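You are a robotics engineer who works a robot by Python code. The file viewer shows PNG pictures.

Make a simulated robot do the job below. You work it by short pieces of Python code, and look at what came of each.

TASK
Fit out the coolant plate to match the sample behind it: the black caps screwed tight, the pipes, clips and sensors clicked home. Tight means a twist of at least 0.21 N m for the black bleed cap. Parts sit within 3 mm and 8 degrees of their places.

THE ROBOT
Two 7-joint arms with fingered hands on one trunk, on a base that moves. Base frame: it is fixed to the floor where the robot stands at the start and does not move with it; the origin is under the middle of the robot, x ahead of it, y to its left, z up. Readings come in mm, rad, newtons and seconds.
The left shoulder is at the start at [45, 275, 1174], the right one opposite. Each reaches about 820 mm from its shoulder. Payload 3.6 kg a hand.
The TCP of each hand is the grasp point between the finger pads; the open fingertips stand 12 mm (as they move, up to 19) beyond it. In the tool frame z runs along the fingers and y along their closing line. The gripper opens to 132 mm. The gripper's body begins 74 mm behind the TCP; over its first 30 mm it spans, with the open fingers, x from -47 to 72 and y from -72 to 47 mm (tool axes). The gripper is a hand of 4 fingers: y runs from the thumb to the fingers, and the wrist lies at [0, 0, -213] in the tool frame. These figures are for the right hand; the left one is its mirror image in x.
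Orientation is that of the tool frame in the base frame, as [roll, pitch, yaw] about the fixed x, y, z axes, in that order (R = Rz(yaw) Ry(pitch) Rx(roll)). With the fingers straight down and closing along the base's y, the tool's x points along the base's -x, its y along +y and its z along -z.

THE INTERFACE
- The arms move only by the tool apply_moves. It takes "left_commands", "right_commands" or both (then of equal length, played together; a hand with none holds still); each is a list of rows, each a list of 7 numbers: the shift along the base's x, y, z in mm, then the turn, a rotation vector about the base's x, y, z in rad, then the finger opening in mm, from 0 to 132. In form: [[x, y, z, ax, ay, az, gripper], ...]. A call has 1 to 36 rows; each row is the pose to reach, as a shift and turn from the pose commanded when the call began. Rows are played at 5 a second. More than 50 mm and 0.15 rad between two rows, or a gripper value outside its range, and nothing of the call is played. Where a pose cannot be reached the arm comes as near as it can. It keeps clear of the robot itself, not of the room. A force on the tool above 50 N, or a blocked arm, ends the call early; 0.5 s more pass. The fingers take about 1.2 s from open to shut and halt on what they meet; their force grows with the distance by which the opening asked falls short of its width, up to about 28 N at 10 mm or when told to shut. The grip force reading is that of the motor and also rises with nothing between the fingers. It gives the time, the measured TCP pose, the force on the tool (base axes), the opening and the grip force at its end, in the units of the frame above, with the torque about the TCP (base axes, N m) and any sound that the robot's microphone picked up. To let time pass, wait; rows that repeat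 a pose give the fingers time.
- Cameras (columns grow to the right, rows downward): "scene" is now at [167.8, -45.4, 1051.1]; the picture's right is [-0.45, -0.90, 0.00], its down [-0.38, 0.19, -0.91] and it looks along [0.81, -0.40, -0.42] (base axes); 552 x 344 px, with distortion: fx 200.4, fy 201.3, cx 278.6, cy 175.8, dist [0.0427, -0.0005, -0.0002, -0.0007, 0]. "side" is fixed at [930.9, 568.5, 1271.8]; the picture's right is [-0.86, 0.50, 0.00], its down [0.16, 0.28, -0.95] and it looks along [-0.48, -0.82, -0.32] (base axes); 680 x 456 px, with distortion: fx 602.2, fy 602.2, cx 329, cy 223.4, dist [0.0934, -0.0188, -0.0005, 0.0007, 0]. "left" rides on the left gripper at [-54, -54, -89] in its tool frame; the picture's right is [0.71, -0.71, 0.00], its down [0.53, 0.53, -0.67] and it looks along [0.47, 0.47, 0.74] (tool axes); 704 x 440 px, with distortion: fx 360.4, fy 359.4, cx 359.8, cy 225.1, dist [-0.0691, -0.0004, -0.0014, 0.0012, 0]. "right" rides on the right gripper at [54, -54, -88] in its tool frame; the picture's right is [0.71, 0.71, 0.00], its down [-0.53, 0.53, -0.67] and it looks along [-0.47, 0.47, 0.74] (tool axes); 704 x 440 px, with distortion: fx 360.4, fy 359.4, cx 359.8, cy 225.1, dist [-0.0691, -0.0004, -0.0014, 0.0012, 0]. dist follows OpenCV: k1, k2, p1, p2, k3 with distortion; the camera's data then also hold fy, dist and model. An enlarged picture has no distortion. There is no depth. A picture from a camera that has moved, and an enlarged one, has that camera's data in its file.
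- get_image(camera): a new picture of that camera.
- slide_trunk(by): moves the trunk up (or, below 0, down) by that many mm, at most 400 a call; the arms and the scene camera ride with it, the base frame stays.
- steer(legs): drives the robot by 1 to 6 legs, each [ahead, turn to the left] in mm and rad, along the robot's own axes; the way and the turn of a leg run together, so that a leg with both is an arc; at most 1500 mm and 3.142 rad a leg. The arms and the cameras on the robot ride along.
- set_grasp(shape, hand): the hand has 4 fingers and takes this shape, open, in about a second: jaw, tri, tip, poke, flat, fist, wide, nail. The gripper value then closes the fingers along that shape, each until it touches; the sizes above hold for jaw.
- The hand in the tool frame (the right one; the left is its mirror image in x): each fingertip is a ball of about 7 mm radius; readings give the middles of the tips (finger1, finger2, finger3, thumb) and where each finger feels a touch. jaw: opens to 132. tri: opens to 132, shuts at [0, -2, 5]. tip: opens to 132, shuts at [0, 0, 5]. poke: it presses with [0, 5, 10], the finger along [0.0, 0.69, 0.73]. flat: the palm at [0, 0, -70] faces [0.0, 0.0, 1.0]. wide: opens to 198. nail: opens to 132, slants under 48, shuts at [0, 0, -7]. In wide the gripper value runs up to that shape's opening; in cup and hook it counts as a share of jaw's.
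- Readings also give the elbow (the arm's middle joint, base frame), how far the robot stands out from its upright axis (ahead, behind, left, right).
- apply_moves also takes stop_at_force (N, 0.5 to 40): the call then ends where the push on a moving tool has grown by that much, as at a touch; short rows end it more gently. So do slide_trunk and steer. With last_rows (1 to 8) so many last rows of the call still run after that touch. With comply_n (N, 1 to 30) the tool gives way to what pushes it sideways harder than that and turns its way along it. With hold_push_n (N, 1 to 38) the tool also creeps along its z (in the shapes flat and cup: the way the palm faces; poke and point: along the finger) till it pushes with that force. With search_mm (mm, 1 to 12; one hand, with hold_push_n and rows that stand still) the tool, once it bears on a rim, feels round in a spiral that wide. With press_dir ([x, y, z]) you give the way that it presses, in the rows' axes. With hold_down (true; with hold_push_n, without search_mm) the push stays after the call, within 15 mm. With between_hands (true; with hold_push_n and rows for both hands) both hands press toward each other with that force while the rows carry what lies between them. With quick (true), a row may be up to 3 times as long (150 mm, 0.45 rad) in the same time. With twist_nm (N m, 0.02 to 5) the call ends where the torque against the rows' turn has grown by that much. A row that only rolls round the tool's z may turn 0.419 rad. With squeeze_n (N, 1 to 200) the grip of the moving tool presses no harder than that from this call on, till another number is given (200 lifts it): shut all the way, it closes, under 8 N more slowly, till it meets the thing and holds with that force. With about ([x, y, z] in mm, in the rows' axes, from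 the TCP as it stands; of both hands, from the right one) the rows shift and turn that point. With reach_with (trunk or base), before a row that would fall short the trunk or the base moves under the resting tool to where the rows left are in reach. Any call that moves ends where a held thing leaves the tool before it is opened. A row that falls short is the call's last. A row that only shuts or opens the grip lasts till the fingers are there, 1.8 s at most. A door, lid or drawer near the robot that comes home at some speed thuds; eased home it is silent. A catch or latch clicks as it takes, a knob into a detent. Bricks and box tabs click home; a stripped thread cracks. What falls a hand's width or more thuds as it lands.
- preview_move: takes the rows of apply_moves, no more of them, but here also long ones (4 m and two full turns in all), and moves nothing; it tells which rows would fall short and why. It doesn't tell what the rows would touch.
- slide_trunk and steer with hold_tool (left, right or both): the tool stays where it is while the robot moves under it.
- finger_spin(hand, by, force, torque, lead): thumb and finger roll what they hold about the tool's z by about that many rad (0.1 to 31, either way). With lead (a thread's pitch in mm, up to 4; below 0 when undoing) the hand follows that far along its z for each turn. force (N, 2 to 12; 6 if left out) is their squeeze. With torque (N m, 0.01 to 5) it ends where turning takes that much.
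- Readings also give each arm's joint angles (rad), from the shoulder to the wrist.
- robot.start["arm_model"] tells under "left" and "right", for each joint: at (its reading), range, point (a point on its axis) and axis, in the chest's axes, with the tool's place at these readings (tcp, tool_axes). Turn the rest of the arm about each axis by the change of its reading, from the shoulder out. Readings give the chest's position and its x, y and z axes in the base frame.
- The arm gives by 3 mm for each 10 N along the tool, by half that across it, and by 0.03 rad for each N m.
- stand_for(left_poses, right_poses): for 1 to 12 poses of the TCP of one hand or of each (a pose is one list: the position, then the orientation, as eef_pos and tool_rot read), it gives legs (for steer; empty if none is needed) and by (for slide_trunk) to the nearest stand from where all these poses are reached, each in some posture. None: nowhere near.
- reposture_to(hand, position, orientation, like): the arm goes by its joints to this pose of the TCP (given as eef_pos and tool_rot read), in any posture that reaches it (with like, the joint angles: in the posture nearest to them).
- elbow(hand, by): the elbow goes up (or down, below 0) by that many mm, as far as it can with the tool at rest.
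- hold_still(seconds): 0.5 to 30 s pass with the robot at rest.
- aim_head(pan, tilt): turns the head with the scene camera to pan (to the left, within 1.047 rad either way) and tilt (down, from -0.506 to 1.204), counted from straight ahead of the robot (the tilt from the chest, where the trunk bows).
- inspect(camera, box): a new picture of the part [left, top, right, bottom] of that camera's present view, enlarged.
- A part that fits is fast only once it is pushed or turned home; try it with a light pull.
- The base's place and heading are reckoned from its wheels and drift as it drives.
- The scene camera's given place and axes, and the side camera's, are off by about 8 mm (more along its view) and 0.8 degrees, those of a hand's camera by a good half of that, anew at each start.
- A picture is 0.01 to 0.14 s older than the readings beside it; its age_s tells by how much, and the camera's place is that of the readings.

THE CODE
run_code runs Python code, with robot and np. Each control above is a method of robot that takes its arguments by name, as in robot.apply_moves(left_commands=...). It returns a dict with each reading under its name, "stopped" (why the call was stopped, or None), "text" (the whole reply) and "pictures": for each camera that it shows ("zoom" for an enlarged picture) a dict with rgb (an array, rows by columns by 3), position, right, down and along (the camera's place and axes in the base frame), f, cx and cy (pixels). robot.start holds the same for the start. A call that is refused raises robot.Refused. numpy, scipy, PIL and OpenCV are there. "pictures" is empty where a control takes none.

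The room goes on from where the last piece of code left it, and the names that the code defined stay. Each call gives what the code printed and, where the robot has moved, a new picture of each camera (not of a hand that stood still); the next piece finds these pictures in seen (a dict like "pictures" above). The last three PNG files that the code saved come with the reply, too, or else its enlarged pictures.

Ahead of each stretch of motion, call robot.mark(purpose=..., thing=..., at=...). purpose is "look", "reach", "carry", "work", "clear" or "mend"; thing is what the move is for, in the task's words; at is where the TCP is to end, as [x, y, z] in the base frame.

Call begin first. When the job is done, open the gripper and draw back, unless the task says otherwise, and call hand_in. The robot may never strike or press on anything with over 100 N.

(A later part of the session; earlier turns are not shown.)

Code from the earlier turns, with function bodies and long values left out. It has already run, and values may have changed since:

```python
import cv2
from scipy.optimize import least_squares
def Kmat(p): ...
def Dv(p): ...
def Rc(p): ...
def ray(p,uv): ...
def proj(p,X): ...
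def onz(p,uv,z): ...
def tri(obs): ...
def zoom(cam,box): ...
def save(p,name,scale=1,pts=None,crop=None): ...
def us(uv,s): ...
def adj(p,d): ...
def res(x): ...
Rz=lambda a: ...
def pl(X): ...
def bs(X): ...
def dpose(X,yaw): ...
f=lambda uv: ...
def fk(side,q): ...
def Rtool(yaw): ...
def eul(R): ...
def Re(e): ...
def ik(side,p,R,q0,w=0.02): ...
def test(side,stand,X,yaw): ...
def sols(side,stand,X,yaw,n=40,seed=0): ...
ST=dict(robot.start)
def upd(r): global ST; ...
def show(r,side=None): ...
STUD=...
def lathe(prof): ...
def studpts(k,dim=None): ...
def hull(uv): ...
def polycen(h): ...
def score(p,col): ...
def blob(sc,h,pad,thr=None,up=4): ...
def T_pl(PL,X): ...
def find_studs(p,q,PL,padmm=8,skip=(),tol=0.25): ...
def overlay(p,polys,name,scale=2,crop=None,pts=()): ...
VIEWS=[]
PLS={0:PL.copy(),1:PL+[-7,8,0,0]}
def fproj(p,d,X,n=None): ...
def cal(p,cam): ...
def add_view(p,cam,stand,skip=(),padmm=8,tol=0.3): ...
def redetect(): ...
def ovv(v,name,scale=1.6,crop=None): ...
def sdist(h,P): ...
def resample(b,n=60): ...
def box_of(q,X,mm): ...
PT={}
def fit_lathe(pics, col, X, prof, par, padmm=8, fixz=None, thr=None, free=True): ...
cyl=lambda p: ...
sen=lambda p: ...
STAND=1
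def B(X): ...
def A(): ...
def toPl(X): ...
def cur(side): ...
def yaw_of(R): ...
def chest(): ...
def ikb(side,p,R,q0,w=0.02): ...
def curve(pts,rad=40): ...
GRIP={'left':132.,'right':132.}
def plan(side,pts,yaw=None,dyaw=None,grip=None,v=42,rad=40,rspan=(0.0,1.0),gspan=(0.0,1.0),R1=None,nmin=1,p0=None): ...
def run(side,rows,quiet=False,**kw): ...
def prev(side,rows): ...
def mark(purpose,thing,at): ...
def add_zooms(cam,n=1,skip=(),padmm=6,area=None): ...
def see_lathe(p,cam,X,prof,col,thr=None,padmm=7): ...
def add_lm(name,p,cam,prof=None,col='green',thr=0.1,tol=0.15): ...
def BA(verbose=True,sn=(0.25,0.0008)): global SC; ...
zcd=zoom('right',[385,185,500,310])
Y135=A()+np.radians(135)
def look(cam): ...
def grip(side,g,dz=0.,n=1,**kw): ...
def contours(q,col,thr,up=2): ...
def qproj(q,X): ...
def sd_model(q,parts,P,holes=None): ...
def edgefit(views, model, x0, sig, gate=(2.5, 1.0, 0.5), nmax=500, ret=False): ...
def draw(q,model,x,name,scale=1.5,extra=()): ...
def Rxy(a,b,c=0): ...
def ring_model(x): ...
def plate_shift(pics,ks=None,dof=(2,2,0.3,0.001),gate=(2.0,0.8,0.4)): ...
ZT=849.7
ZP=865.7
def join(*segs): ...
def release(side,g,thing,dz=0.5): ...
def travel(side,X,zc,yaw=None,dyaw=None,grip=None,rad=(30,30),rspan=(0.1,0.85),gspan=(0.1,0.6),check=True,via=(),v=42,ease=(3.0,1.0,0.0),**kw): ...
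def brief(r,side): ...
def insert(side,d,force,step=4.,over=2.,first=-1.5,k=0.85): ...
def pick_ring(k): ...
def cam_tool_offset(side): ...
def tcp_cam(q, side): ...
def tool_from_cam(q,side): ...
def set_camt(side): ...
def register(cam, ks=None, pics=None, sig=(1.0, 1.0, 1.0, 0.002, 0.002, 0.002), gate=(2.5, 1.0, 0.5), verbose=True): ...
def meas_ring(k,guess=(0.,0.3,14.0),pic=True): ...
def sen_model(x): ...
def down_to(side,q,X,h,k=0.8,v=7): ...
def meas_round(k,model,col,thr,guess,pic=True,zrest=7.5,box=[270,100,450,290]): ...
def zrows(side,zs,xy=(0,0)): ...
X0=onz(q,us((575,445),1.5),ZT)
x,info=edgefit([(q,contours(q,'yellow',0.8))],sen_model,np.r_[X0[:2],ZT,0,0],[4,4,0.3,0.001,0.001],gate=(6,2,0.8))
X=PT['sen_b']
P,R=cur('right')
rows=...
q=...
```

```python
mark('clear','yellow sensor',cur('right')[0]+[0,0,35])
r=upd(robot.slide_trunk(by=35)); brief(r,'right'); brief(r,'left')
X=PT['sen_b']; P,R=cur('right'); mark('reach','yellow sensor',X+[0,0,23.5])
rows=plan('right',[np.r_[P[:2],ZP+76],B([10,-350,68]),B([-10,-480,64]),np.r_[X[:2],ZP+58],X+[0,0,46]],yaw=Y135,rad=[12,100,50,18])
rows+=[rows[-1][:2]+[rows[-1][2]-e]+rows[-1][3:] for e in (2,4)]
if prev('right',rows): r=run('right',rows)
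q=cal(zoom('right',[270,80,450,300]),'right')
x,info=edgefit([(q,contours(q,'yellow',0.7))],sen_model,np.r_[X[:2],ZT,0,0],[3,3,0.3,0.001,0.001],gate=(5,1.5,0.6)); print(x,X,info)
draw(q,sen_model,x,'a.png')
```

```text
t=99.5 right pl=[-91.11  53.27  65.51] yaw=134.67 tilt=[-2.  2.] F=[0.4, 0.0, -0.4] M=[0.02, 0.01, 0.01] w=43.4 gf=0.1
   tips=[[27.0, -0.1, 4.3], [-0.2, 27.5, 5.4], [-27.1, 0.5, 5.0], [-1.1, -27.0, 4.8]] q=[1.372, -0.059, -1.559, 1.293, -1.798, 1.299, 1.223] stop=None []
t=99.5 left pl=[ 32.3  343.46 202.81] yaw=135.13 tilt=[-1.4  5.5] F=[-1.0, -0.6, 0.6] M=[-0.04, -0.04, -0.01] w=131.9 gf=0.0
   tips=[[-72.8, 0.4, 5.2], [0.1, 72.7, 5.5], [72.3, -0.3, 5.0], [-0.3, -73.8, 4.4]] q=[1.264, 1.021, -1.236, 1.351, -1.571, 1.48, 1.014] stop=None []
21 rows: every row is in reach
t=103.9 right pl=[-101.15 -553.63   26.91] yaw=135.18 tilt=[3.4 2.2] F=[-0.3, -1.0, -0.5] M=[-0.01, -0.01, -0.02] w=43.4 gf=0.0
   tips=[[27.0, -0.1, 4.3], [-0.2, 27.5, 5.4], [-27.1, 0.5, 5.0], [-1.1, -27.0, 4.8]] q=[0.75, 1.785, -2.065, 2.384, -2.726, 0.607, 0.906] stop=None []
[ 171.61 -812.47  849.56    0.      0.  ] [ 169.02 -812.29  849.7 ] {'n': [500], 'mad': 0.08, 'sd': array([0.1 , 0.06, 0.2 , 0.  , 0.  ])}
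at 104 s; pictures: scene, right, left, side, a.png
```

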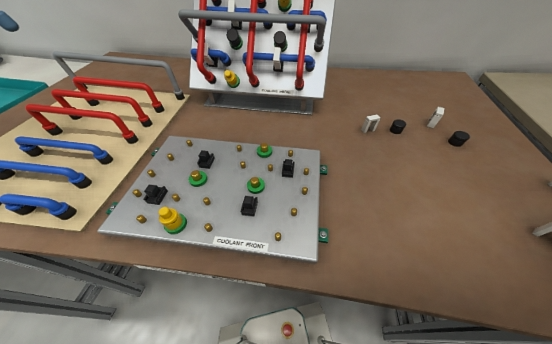

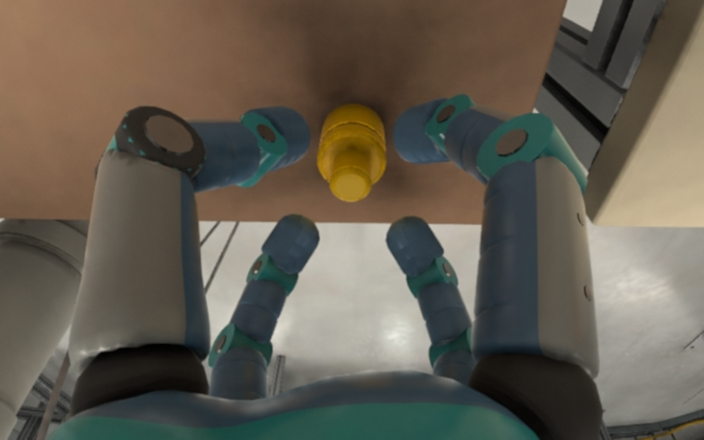

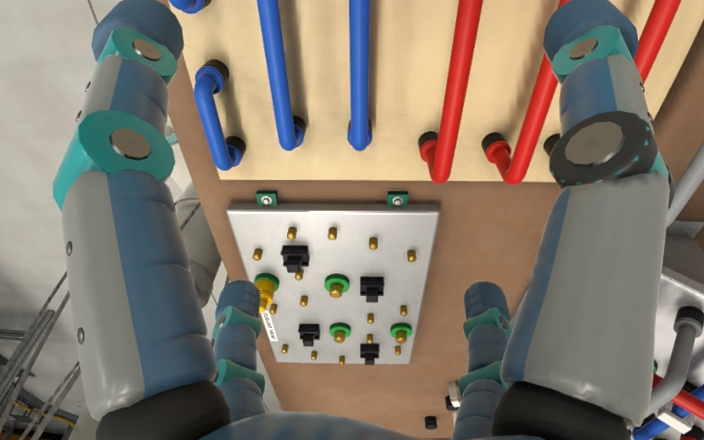

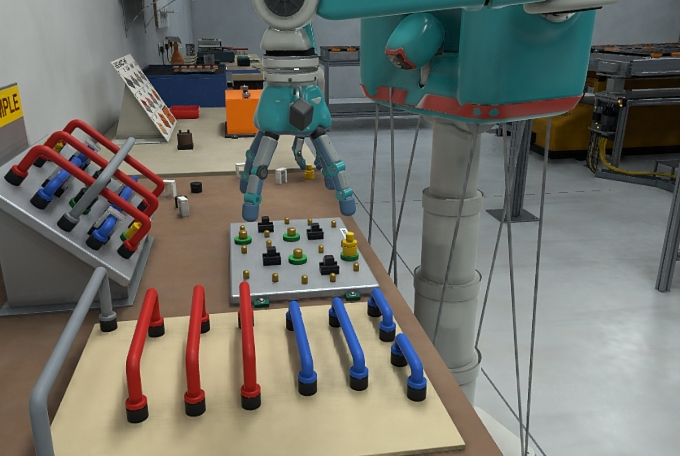

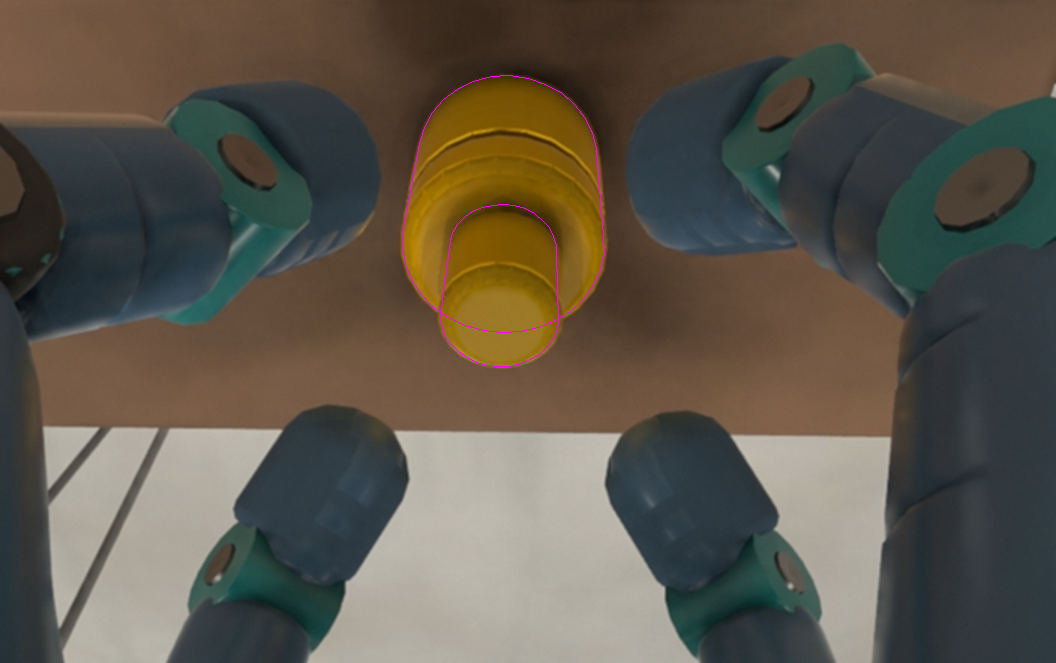

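```python
_reg=register
def scene_pics():
    q=cal(look('scene'),'scene'); uv=qproj(q,T_pl(PLS[STAND],[[a,b,8] for a,b in STUD.values()]))
    lo=np.maximum(uv.min(0)-12,0); hi=np.minimum(uv.max(0)+12,[552,344]); mx=(lo[0]+hi[0])/2
    return [zoom('scene',[int(lo[0]),int(lo[1]),int(mx+6),int(hi[1])]),zoom('scene',[int(mx-6),int(lo[1]),int(hi[0]),int(hi[1])])]
def register(cam,pics=None,**kw):
    if pics is None and cam=='scene': pics=scene_pics()
    return _reg(cam,pics=pics,**kw)
down_to('right',q,x[:3],23.5)
r=grip('right',0,n=2,squeeze_n=20)
mark('carry','yellow sensor',B([90,-55,31]))
P,R=cur('right')
rows=plan('right',[np.r_[P[:2],ZP+60],B([-10,-480,66]),B([90,-55,72]),B([90,-55,55])],yaw=Y135,rad=[14,60,14])
rows+=[rows[-1][:2]+[rows[-1][2]-e]+rows[-1][3:] for e in (3,5,6)]
if prev('right',rows): r=run('right',rows)
d=meas_round('sB',sen_model,'yellow',0.85,[0.24,-1.05,23.2])
```

```text
corr [  3.03  -0.88 -19.78]
t=107.1 right pl=[ -97.74 -551.35    5.31] yaw=135.18 tilt=[3.4 2.2] F=[0.3, 0.2, -0.7] M=[-0.02, -0.02, -0.01] w=19.5 gf=20.0
   tips=[[13.9, 0.2, 4.6], [0.4, 19.0, 5.2], [-14.8, -0.3, 5.1], [0.4, -13.6, 4.0]] q=[0.716, 1.707, -2.042, 2.323, -2.761, 0.604, 0.965] stop=None ['right_mean force: [0.11, -0.03, -0.04]', 'right_touch: [[12.7, 0.1, 4.3], [-0.6, 13.5, 4.1], [-11.9, 0.0, 3.3], [0.0, -10.0, 2.5]]']
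20 rows: every row is in reach
t=111.6 right pl=[ 90.86 -55.47  50.11] yaw=135.18 tilt=[ 0.7 -1.5] F=[0.6, 1.2, 0.5] M=[0.0, 0.02, -0.02] w=18.8 gf=20.7
   tips=[[13.9, 0.2, 4.6], [-0.1, 17.0, 4.8], [-14.8, -0.3, 5.1], [0.4, -13.6, 4.0]] q=[1.323, 0.365, -1.599, 1.316, -1.71, 1.18, 0.808] stop=None ['right_touch: [[12.4, 0.3, 3.7], [0.0, 14.1, 2.8], [-11.1, 0.1, 4.5], [-0.1, -9.6, 3.5]]']
reg right [ 0.99  0.01 -0.36] [ 3.3  0.2 -0.9] inl 507 / 1413 studs 12
reg scene [-0.05 -0.24 -0.28] [0.4 1.1 0.4] inl 1510 / 2476 studs 20
hand [ 90.8  -54.87  28.56] both [ 91.03 -55.01  28.84] tilt [0.02 0.01] tool [ 0.03  0.11 22.98] [410, 91] 0.26 d [ -0.96   0.38 -21.34]
at 112 s; pictures: scene, right, side, a.png
```

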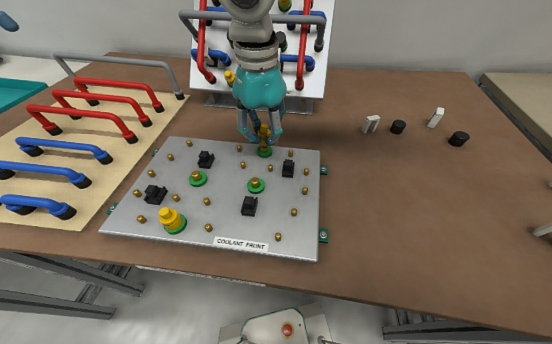

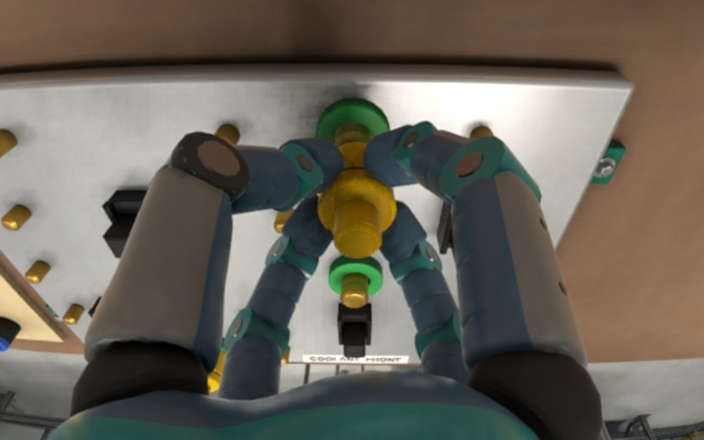

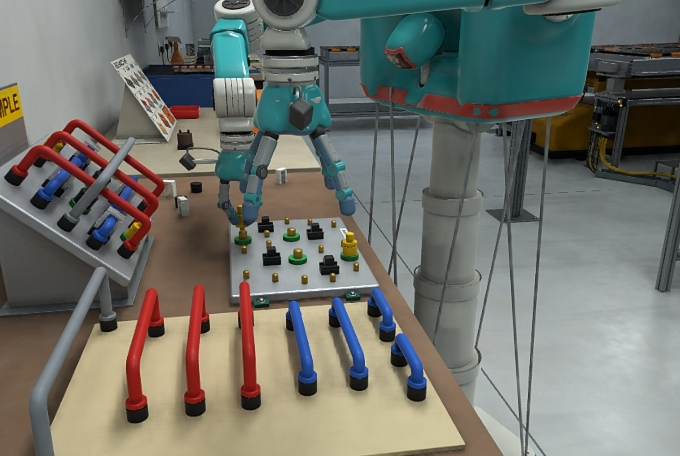

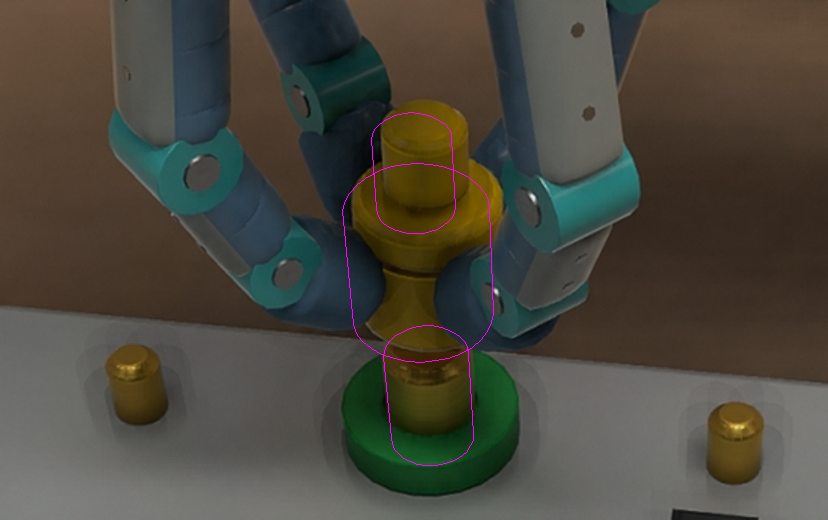

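```python
def multifit(views,model,x0,sig,spread,n=10,gate=(3,1.5,0.6),seed=0):
    rng=np.random.default_rng(seed); best=None
    for i in range(n):
        xi=np.array(x0,float)+(rng.normal(size=len(x0))*spread if i else 0)
        try: x,info=edgefit(views,model,xi,sig,gate=gate,nmax=250)
        except Exception as e: continue
        parts,holes=model(x); c=np.vstack(parts).mean(0); sc_=0
        for q,P in views:
            if len(P): s=((c-q['position'])@q['along'])/q['f']; sc_+=(np.abs(sd_model(q,parts,P,holes))*s<0.3).sum()*s
        if best is None or sc_>best[0]: best=(sc_,x,info)
    x,info=edgefit(views,model,best[1],sig,gate=gate[1:]); info['score']=round(best[0],1); return x,info
def meas_round(k,model,col,thr,guess,pic=True,zrest=7.5,box=[270,100,450,290]):
    zz=zoom('right',box)
    fr=register('right',pics=[look('right'),zz]); fh=register('scene')
    qz=fr(zz); P=tcp_cam(qz,'right'); R=tool_from_cam(qz,'right'); X=P+R@guess
    zh=fh(zoom('scene',box_of(cal(look('scene'),'scene'),X+[0,0,10],45)))
    xb,i4=multifit([(qz,contours(qz,col,thr)),(zh,contours(zh,col,thr))],model,np.r_[X,0,0],[2,2,2,0.04,0.04],np.array([1.5,1.5,2,0,0]))
    d=B([*STUD[k],zrest])-xb[:3]
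    print('part',toPl(xb[:3]),'tilt',np.round(xb[3:],3),'tool',R.T@(xb[:3]-P),i4['n'],i4['mad'],i4['score'],'d',d)
    if pic:
        ex=[T_pl(PLS[STAND],studpts(k)+[*STUD[k],0])]; draw(zh,model,xb,'a.png',1.5,extra=ex); draw(qz,model,xb,'b.png',1.2,extra=ex)
    return d,xb
d,xb=meas_round('sB',sen_model,'yellow',0.7,[0.,1.5,21])
```

```text
reg right [ 0.96 -0.08 -0.34] [ 3.5 -0.1 -1.4] inl 510 / 1413 studs 12
reg scene [-0.03 -0.28 -0.26] [0.5 1.2 0.4] inl 1499 / 2476 studs 20
part [ 91.54 -56.82  31.57] tilt [ 0.02 -0.04] tool [ 1.71  1.05 20.24] [500, 500] 0.137 204.8 d [ -0.78   2.25 -24.07]
at 112 s; pictures: a.png, b.png
```

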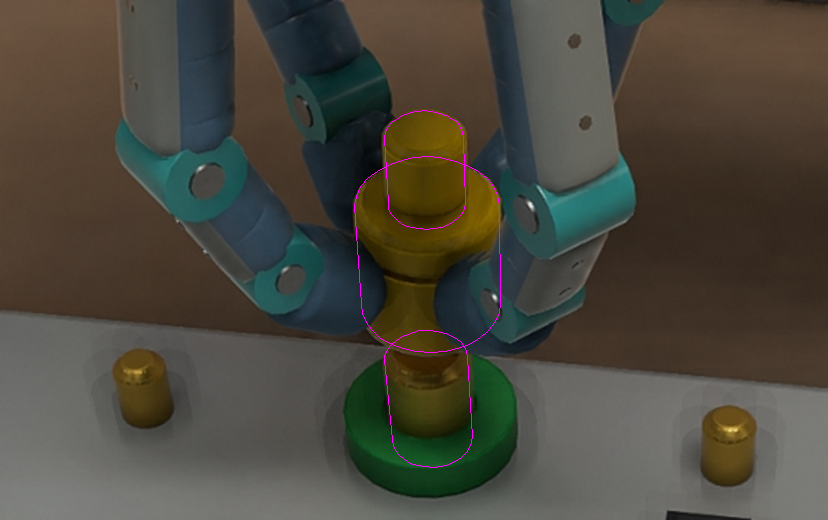

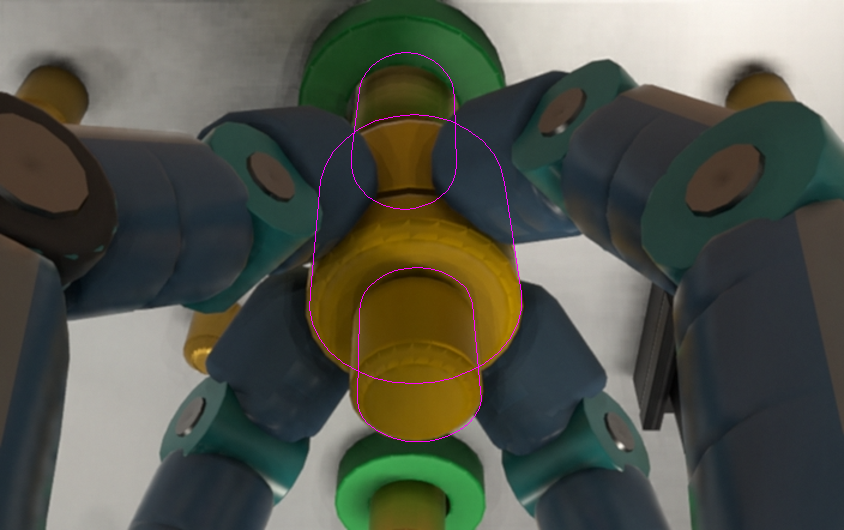

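```python
def insert(side,d,force,step=3.,over=2.,first=-1.5,k=1.0,rv=(0,0,0),about=None):
    g=GRIP[side]; dx,dy=float(d[0]*k),float(d[1]*k); rv=[float(v) for v in rv]
    n=max(2,int(np.ceil(abs(d[2]-over-first)/step)))
    rows=[[dx,dy,first/2]+rv+[g]]+[[dx,dy,float(z_)]+rv+[g] for z_ in np.linspace(first,d[2]-over,n+1)]
    kw={} if about is None else dict(about=[float(v) for v in about])
    return run(side,rows,stop_at_force=force,**kw)
r=insert('right',d+Rz(A())@[0,-0.5,0],7,rv=[-0.015,0.028,0],about=[0,0,-20.],over=2.5)
```

```text
t=114.3 right pl=[ 91.58 -53.16  26.21] yaw=135.17 tilt=[-18.5  24.2] F=[0.2, 1.1, 5.1] M=[-0.04, -0.08, 0.0] w=19.1 gf=20.0
   tips=[[13.9, 0.2, 4.6], [0.6, 16.4, 3.8], [-14.8, -0.3, 5.1], [0.4, -13.6, 4.0]] q=[1.288, 0.304, -1.611, 1.206, -1.698, 1.176, 0.752] stop=None ['heard: snap', 'right_touch: [[12.0, -0.9, 3.6], [-0.2, 13.7, 2.7], [-11.0, -0.1, 3.4], [-0.6, -10.2, 2.6]]']
at 114 s; pictures: scene, right, side
```

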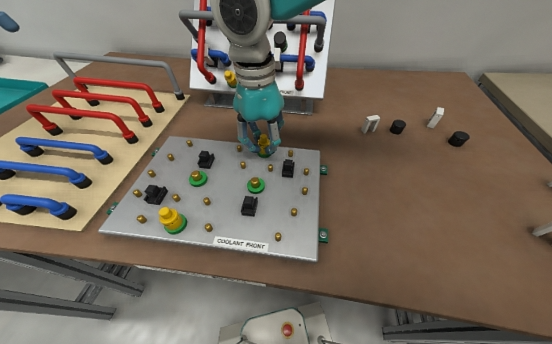

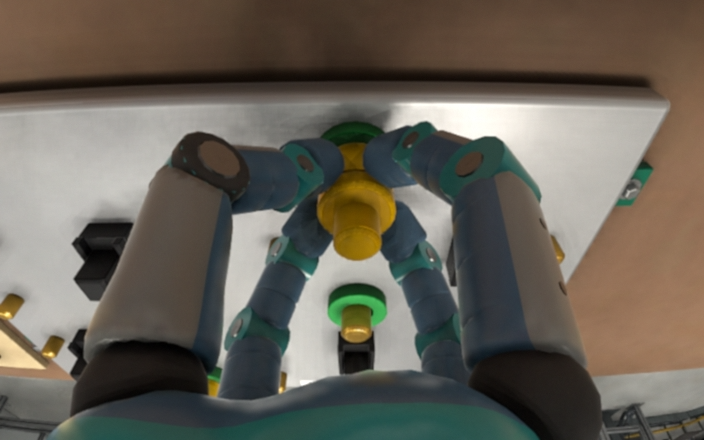

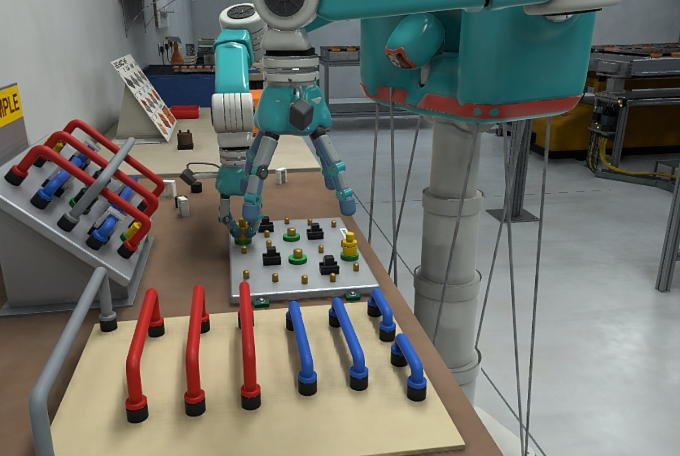

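```python
mark('work','yellow sensor',cur('right')[0])
r=run('right',zrows('right',[-1.5,-1.5,1.5,3,3.8,3.8]))
fh=register('scene'); P,R=cur('right')
zh=fh(zoom('scene',box_of(cal(look('scene'),'scene'),P+[0,0,15],70)))
# a scale in the planes of the two near fingers
polys=[]
for ax in ([-1,0,0],[0,1,0]):
    u=R@np.array(ax,float)
    for rr in range(10,81,10): polys.append((qproj(zh,[P+u*rr+[0,0,-20],P+u*rr+[0,0,60]]),(255,0,255) if rr%50 else (255,255,0)))
    for zz_ in range(-20,61,10): polys.append((qproj(zh,[P+u*10+[0,0,zz_],P+u*80+[0,0,zz_]]),(255,0,255) if zz_ else (255,255,0)))
overlay(zh,polys,'a.png',2.2)
ql=cal(zoom('left',[275,230,430,375]),'left'); save(ql,'b.png',1.5)
```

```text
t=116.0 right pl=[ 91.46 -53.42  26.41] yaw=135.12 tilt=[-17.9  25.5] F=[1.8, 2.5, -3.2] M=[-0.01, -0.05, -0.03] w=19.6 gf=19.7
   tips=[[13.9, 0.2, 4.6], [0.6, 16.4, 3.8], [-14.8, -0.3, 5.1], [0.4, -13.6, 4.0]] q=[1.288, 0.307, -1.613, 1.213, -1.698, 1.176, 0.756] stop=None ['right_touch: [[11.8, 0.1, 3.7], [-0.8, 14.0, 3.6], [-10.9, -0.1, 4.7], [0.7, -9.9, 3.1]]']
reg scene [ 0.   -0.32 -0.24] [0.7 1.3 0.6] inl 1462 / 2474 studs 20
at 116 s; pictures: scene, side, a.png, b.png
```

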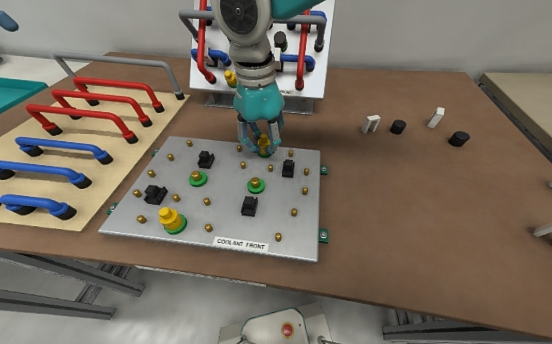

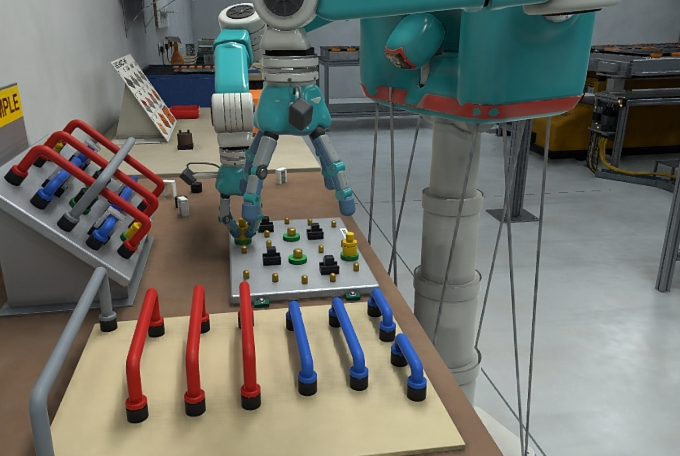

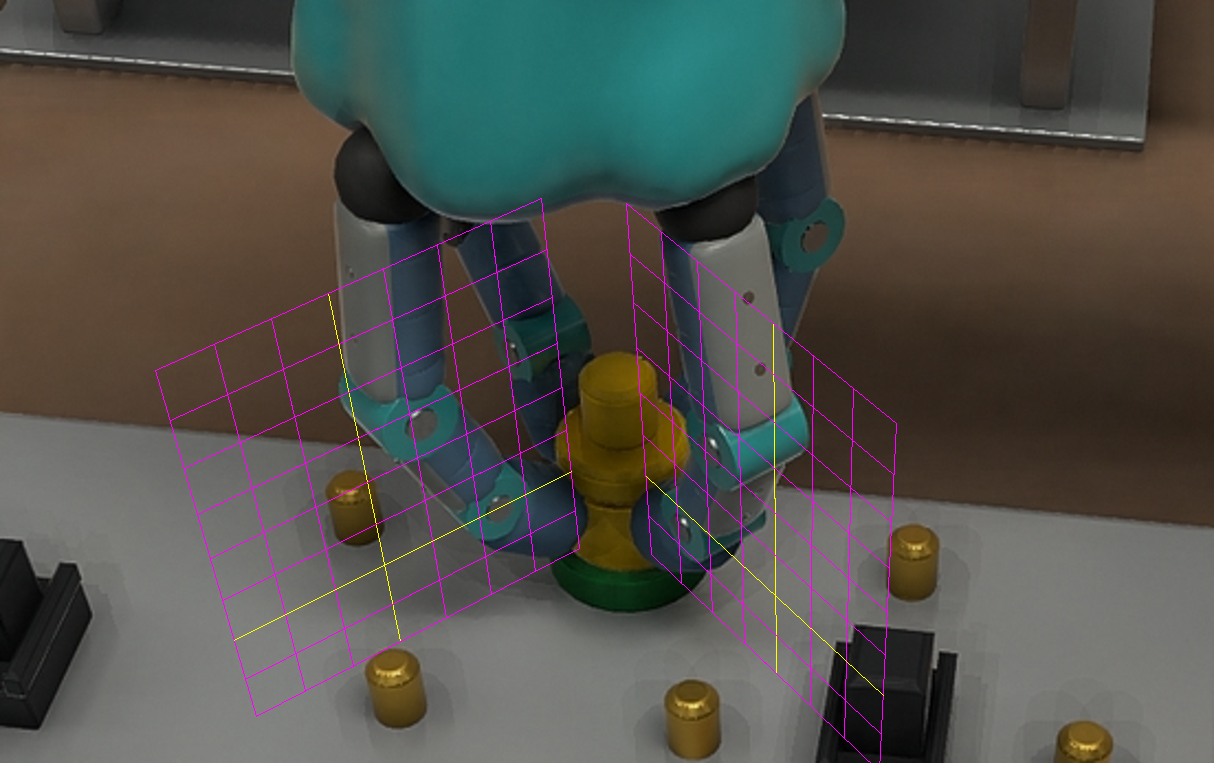

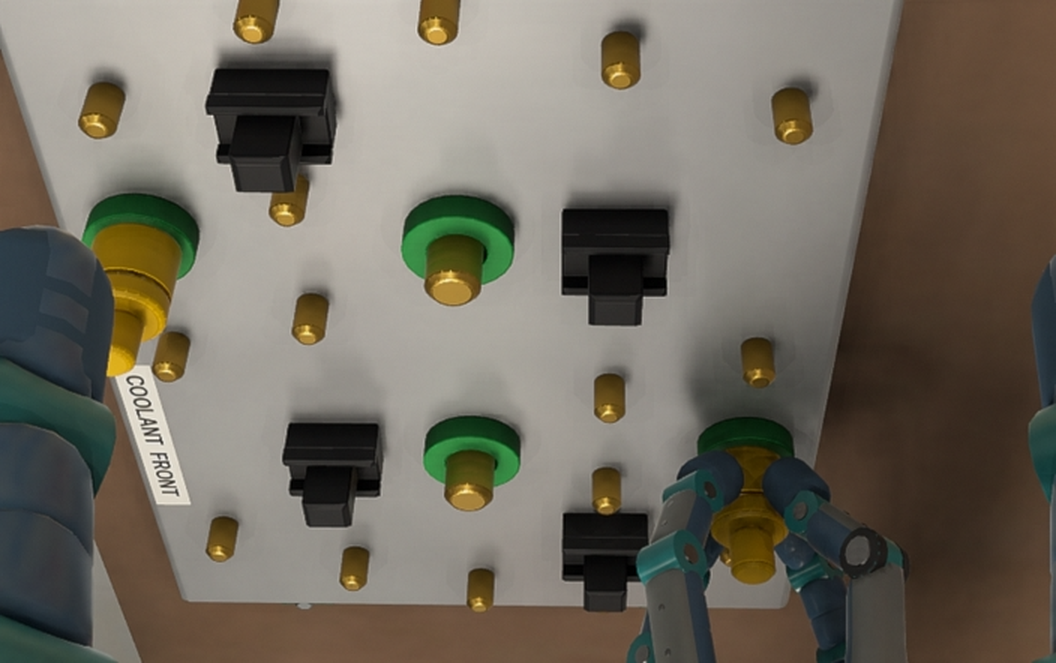

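```python
release('right',42,'yellow sensor',dz=-0.7)
X=PT['cap_b']; mark('reach','black cap',X+[0,0,22.5])
Y225=A()+np.radians(225)
r=travel('right',np.r_[X[:2],ZT+42],ZP+72,yaw=Y225,grip=42,rad=(12,20),rspan=(0.12,0.8),ease=(2.0,0.0))
z=zoom('right',[270,70,450,260]); q=cal(z,'right')
o=fit_lathe([q],'black',np.r_[X[:2],ZT],cyl,np.array([13.3,20.5]),fixz=ZT,thr=-0.42); print(o[:3] if o else None,X)
save(z,'a.png',1.5)
```

```text
t=122.2 right pl=[ 221.12 -352.07   23.51] yaw=-135.49 tilt=[3.9 5. ] F=[0.4, -0.8, 0.6] M=[0.01, -0.01, 0.0] w=42.4 gf=0.2
   tips=[[28.2, 0.0, 5.1], [0.4, 27.6, 4.5], [-27.7, -0.5, 4.4], [0.4, -26.6, 4.7]] q=[1.127, 1.021, -1.646, 1.389, -1.58, 0.97, -1.388] stop=None []
(array([ 542.2 , -737.89,  849.7 ,   14.89,   20.37]), 1, np.float64(0.5267555714125425)) [ 542.31 -740.25  849.79]
at 122 s; pictures: scene, right, side, a.png
```

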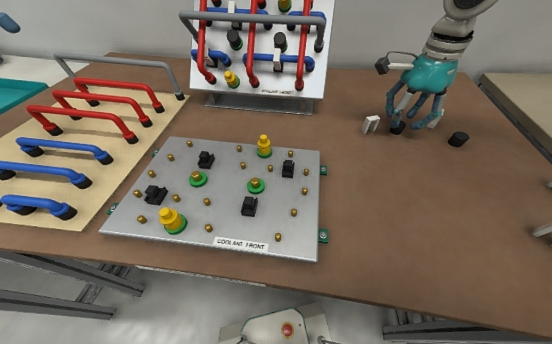

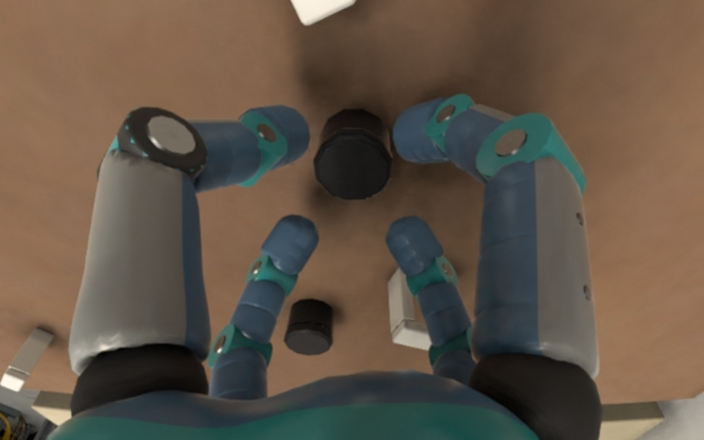

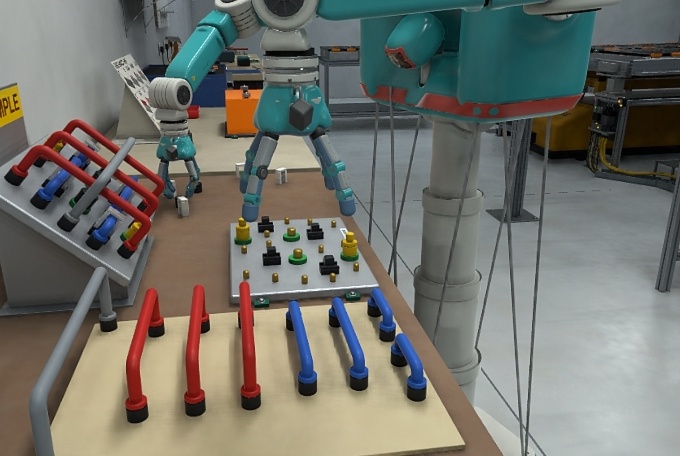

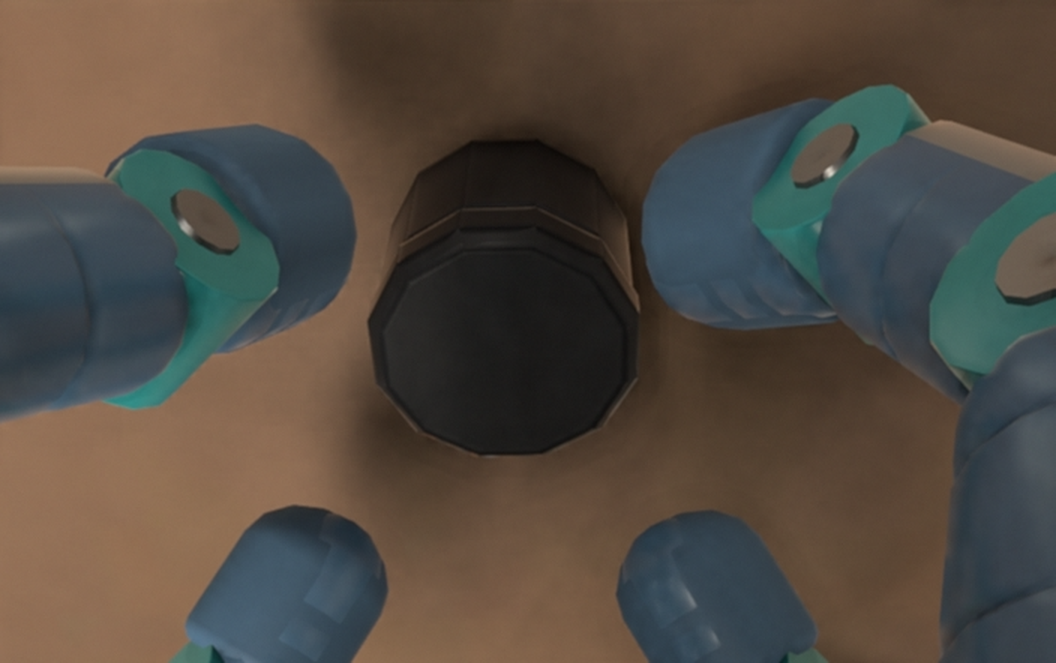

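```python
bot=np.array([us(u,1.5) for u in [(420,172),(472,141),(538,140),(595,170)]])
top=np.array([us(u,1.5) for u in [(369,325),(376,388),(415,435),(478,456),(542,455),(603,430),(638,378),(639,310)]])
inn=np.array([us(u,1.5) for u in [(382,325),(388,382),(424,428),(480,452),(541,451),(595,425),(628,375),(629,318),(590,270),(536,247),(472,248),(415,275)]])
def gon(c,r,z,ph): a=ph+np.arange(12)*np.pi/6; return np.c_[c[0]+r*np.cos(a),c[1]+r*np.sin(a),np.full(12,z)]
def f(x):
    r=[]
    for pts,rr,zz_ in ((bot,x[2],ZT),(top,x[2],ZT+x[3]-1),(inn,x[2]-1,ZT+x[3])):
        uv=qproj(q,gon(x[:2],rr,zz_,x[4])); D=pts[:,None]-uv[None]; i=np.linalg.norm(D,axis=2).argmin(1); r+=list(D[np.arange(len(pts)),i].ravel())
    return r
s=min((least_squares(f,[X[0],X[1],14,20,ph]) for ph in np.arange(0,0.52,0.1)),key=lambda s:s.cost); print(s.x,np.degrees(s.x[4]-A())%30,np.sqrt(np.mean(np.array(s.fun)**2)))
xc=s.x; print(toPl(np.r_[xc[:2],ZT]),toPl(tcp_cam(q,'right')))
a=q['rgb'].astype(int)
for nm,(u,v) in {'side':(335,115),'side2':(405,150),'shadow':(335,80),'shadow2':(250,290),'top':(335,230),'table':(335,330)}.items(): print(nm,a[v-2:v+3,u-2:u+3].mean((0,1)))
```

```text
[ 541.29 -738.04   14.22   21.94    0.44] 16.495140514012057 2.1466458578199528
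[ 221.14 -350.18  -16.09] [ 220.81 -351.94   24.38]
side [27.04 22.68 19.32]
side2 [52.4  41.24 32.84]
shadow [63.32 47.84 35.88]
shadow2 [66.64 51.52 39.52]
top [28.72 28.04 27.48]
table [100.72  77.28  59.6 ]
at 122 s; pictures: none, as the robot has not moved
```

```python
def cap_model(x):
    R=Rxy(x[3],x[4]); W=np.vstack([gon((0,0),14.2,0,x[5]),gon((0,0),14.2,21,x[5]),gon((0,0),13.2,22,x[5])])
    return [(W-[0,0,15])@R.T+[0,0,15]+x[:3]],None
def down_to(side,q,X,h,k=0.8,v=7,yaw=None,off=(0,0)):
    P,R=cur(side); Pc=tcp_cam(q,side); T=P+(np.r_[X[:2],X[2]+h]-Pc)*[k,k,1]+np.r_[off,0]; print('corr',T-P)
    rows=plan(side,[np.r_[T[:2],(T[2]+P[2])/2],T],v=v,rad=4,yaw=yaw,rspan=(0,0.6)); return run(side,rows,quiet=True)
YC=A()+np.radians(225+16.5)
down_to('right',q,np.r_[xc[:2],ZT],24.3,yaw=YC)
r=grip('right',0,n=2,squeeze_n=20)
z=zoom('right',[270,100,450,290]); q=cal(z,'right'); P=tcp_cam(q,'right'); R=tool_from_cam(q,'right')
draw(q,cap_model,np.r_[P[:2],ZT,0,0,xc[4]],'a.png')
```

```text
corr [  0.75   1.22 -16.16]
t=124.9 right pl=[ 221.73 -351.41    9.81] yaw=-118.13 tilt=[-4.3 -5.1] F=[0.4, -0.2, 0.1] M=[0.03, 0.0, -0.01] w=24.5 gf=20.1
   tips=[[17.0, 0.6, 4.9], [0.2, 18.4, 3.5], [-18.3, -0.4, 4.6], [0.2, -18.3, 4.1]] q=[1.105, 0.993, -1.648, 1.36, -1.602, 0.942, -1.684] stop=None ['right_mean force: [0.09, 0.05, 0.2]', 'right_touch: [[14.1, -0.1, 5.5], [-0.2, 13.8, 4.0], [-13.5, -0.3, 5.0], [0.4, -14.9, 3.9]]']
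at 125 s; pictures: scene, right, side, a.png
```

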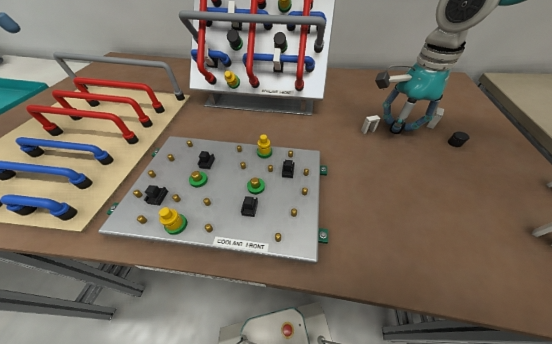

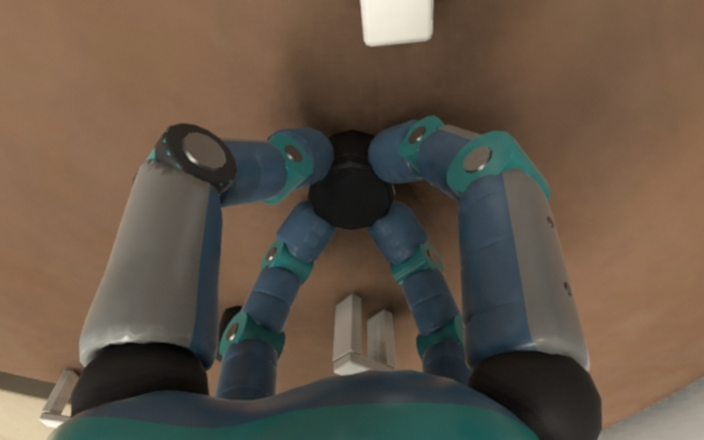

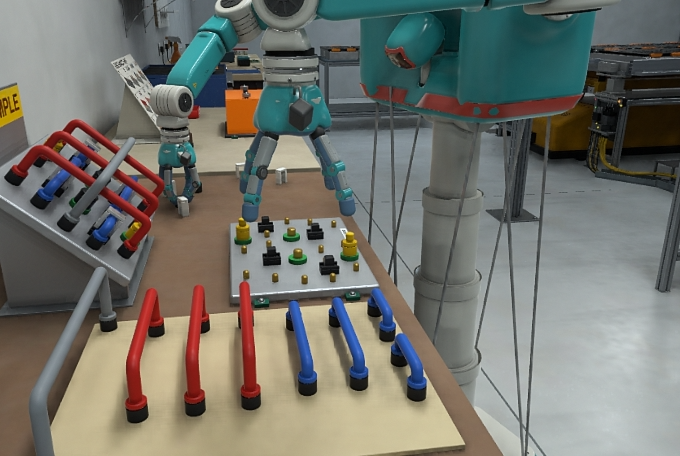

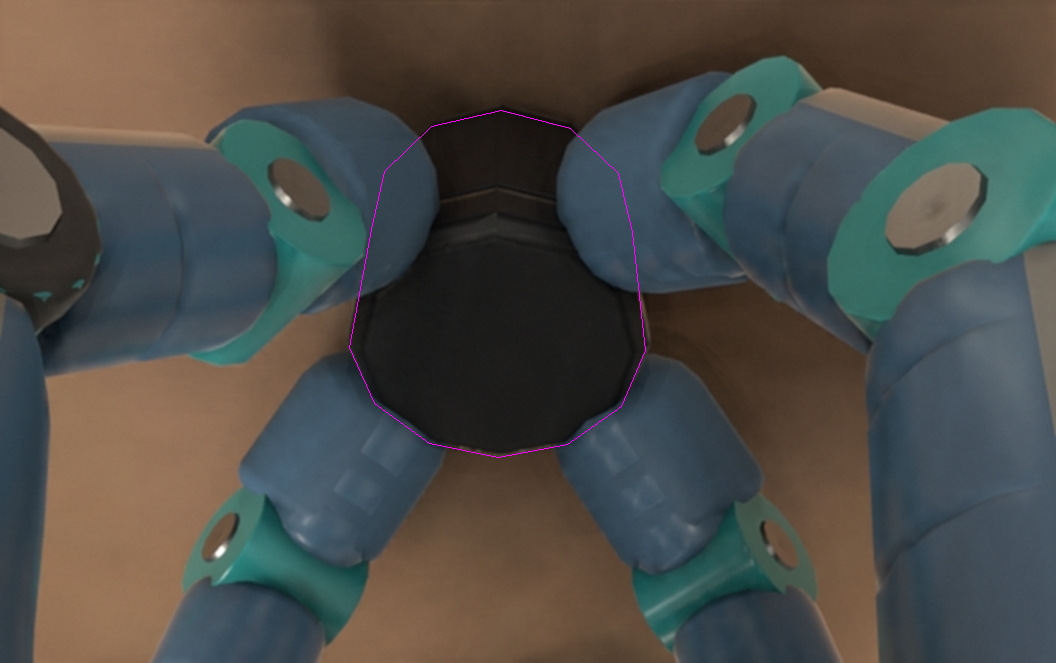

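```python
capoff=R.T@(np.r_[P[:2],ZT]-P); capph=xc[4]-yaw_of(R); print(capoff)
_score=score
def score(p,col):
    if col=='cap':
        a=cv2.GaussianBlur(p['rgb'].astype(np.float32),(0,0),0.6); R_,G_,B_=a[...,0],a[...,1],a[...,2]
        return -(a.max(2)+1.0*(a.max(2)-a.min(2)))/100
    return _score(p,col)
def meas_cap(k,off,ph,zrest=7.5,thr=(-0.52,-0.42)):
    zz=zoom('right',[270,100,450,290])
    fr=register('right',pics=[look('right'),zz]); fh=register('scene')
    qz=fr(zz); P=tcp_cam(qz,'right'); R=tool_from_cam(qz,'right'); X=P+R@off
    zh=fh(zoom('scene',box_of(cal(look('scene'),'scene'),X+[0,0,5],45)))
    x0=np.r_[X,0,0,ph+yaw_of(R)]
    xb,i4=edgefit([(qz,contours(qz,'cap',thr[0])),(zh,contours(zh,'cap',thr[1]))],cap_model,x0,[0.6,0.6,0.6,0.015,0.015,0.03],gate=(1.5,0.7))
    d=B([*STUD[k],zrest])-xb[:3]
    print('by tool',toPl(X),'part',toPl(xb[:3]),'tilt',np.round(xb[3:5],3),'tool',R.T@(xb[:3]-P),i4['n'],i4['mad'],'d',d)
    ex=[T_pl(PLS[STAND],studpts(k)+[*STUD[k],0])]; draw(zh,cap_model,xb,'a.png',1.5,extra=ex); draw(qz,cap_model,xb,'b.png',1.2,extra=ex)
    return d,xb
mark('carry','black cap',B([0,55,33]))
r=travel('right',B([0,55,51]),ZP+82,dyaw=np.radians(340-241.8),rad=(22,22),rspan=(0.12,0.8))
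d,xb=meas_cap('c1',capoff,capph)
```

```text
[-0.06 -0.07 24.81]
t=130.0 right pl=[ 2.99 54.38 50.31] yaw=-19.98 tilt=[-0.6  3.2] F=[0.4, -0.7, -0.2] M=[0.04, 0.02, 0.02] w=24.5 gf=19.9
   tips=[[17.0, 0.6, 4.9], [0.2, 18.4, 3.5], [-18.3, -0.4, 4.6], [0.4, -16.8, 3.8]] q=[1.407, -0.024, -1.625, 1.025, -1.637, 1.197, -2.667] stop=None ['right_touch: [[14.5, 0.2, 5.1], [-0.2, 13.7, 3.9], [-13.9, 0.5, 4.7], [0.3, -14.3, 4.4]]']
reg right [-2.74  0.4  -0.83] [-1.1 -0.1 -0.1] inl 536 / 960 studs 9
reg scene [-0.49  0.18 -0.21] [ 0.1 -0.3 -1. ] inl 1506 / 2423 studs 20
by tool [ 3.93 55.58 26.81] part [ 3.96 55.8  26.49] tilt [-0.  0.] tool [-0.01  0.16 25.13] [500, 500] 0.129 d [ -3.99   0.68 -18.99]
at 130 s; pictures: scene, right, side, a.png, b.png
```

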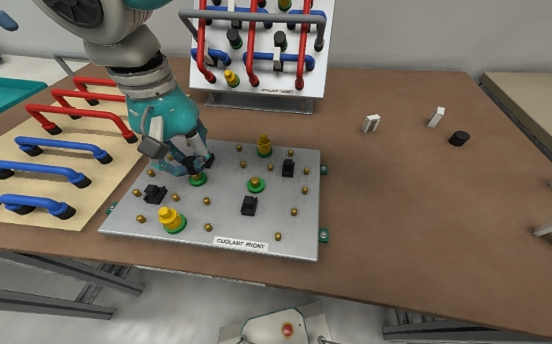

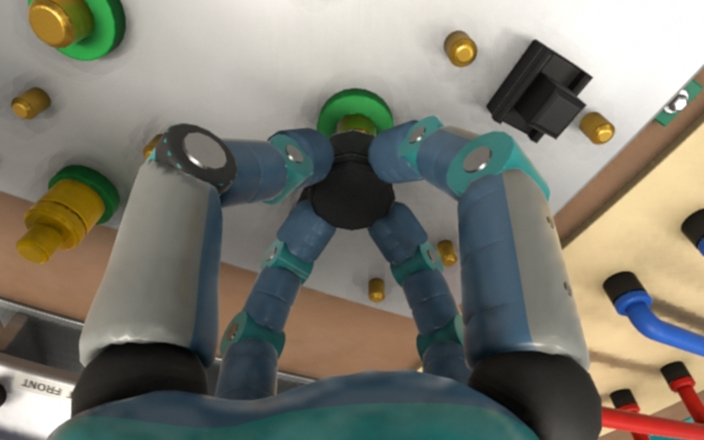

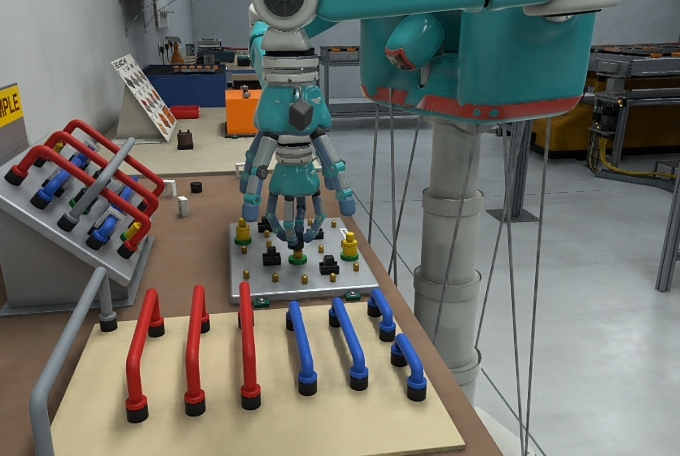

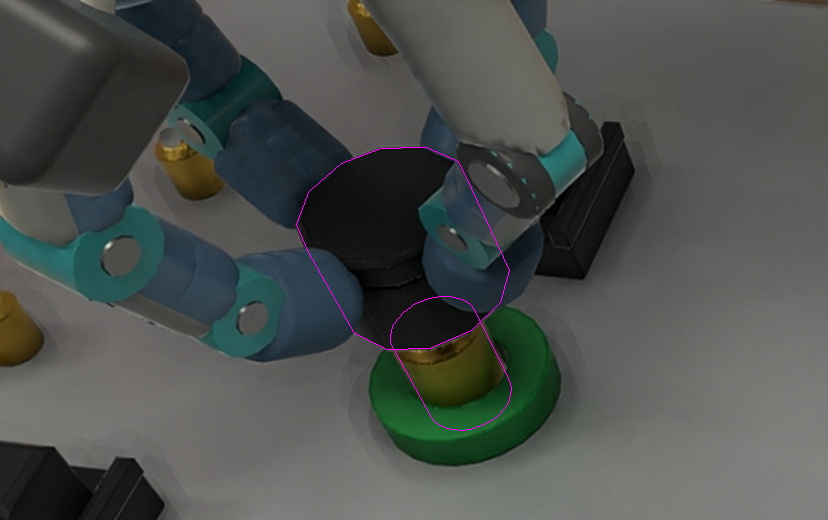

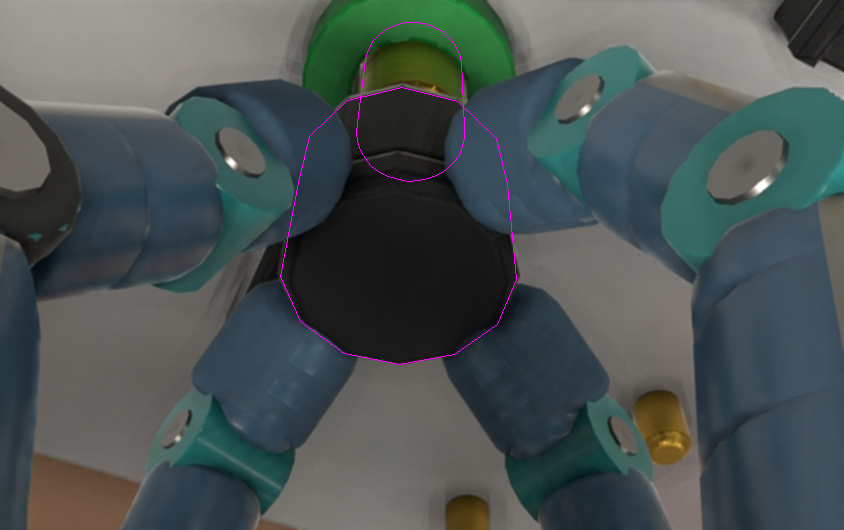

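```python
add_view(seen['right'],'right',1,skip=('c1','c2','sB','sF'),padmm=6,tol=0.15); print(list(VIEWS[-1]['obs']))
r=insert('right',d+Rz(A())@[0,-0.4,0],4,k=0.95,step=2.5,over=1.5)
d,xb=meas_cap('c1',capoff,capph)
```

```text
['r1b', 'bBLl', 'bBRl', 'bFLl', 'bFLr']
t=132.2 right pl=[-1.75 54.16 38.11] yaw=-20.04 tilt=[-1.2  1. ] F=[2.9, -1.1, -0.3] M=[0.01, -0.02, -0.02] w=24.5 gf=19.7
   tips=[[17.0, 0.6, 4.9], [0.2, 18.4, 3.5], [-18.3, -0.4, 4.6], [0.4, -16.8, 3.8]] q=[1.388, -0.042, -1.641, 1.004, -1.649, 1.18, -2.665] stop=stopped in row 9 (right hand): the force on the tool changed by as much as was asked; the commanded pose now l ['right_touch: [[14.3, 0.0, 5.0], [0.1, 13.9, 3.8], [-14.2, 0.2, 5.1], [-0.1, -13.8, 3.6]]']
reg right [-3.84  0.06  0.02] [-1.4 -1.2 -1. ] inl 566 / 861 studs 10
reg scene [-0.34  0.   -0.3 ] [ 0.2  0.2 -0.4] inl 1345 / 2021 studs 17
by tool [ 0.57 55.14 14.22] part [ 0.65 55.34 13.63] tilt [-0.   -0.02] tool [-0.06  0.15 25.4 ] [500, 500] 0.145 d [-0.73 -0.09 -6.13]
at 132 s; pictures: scene, right, side, a.png, b.png
```

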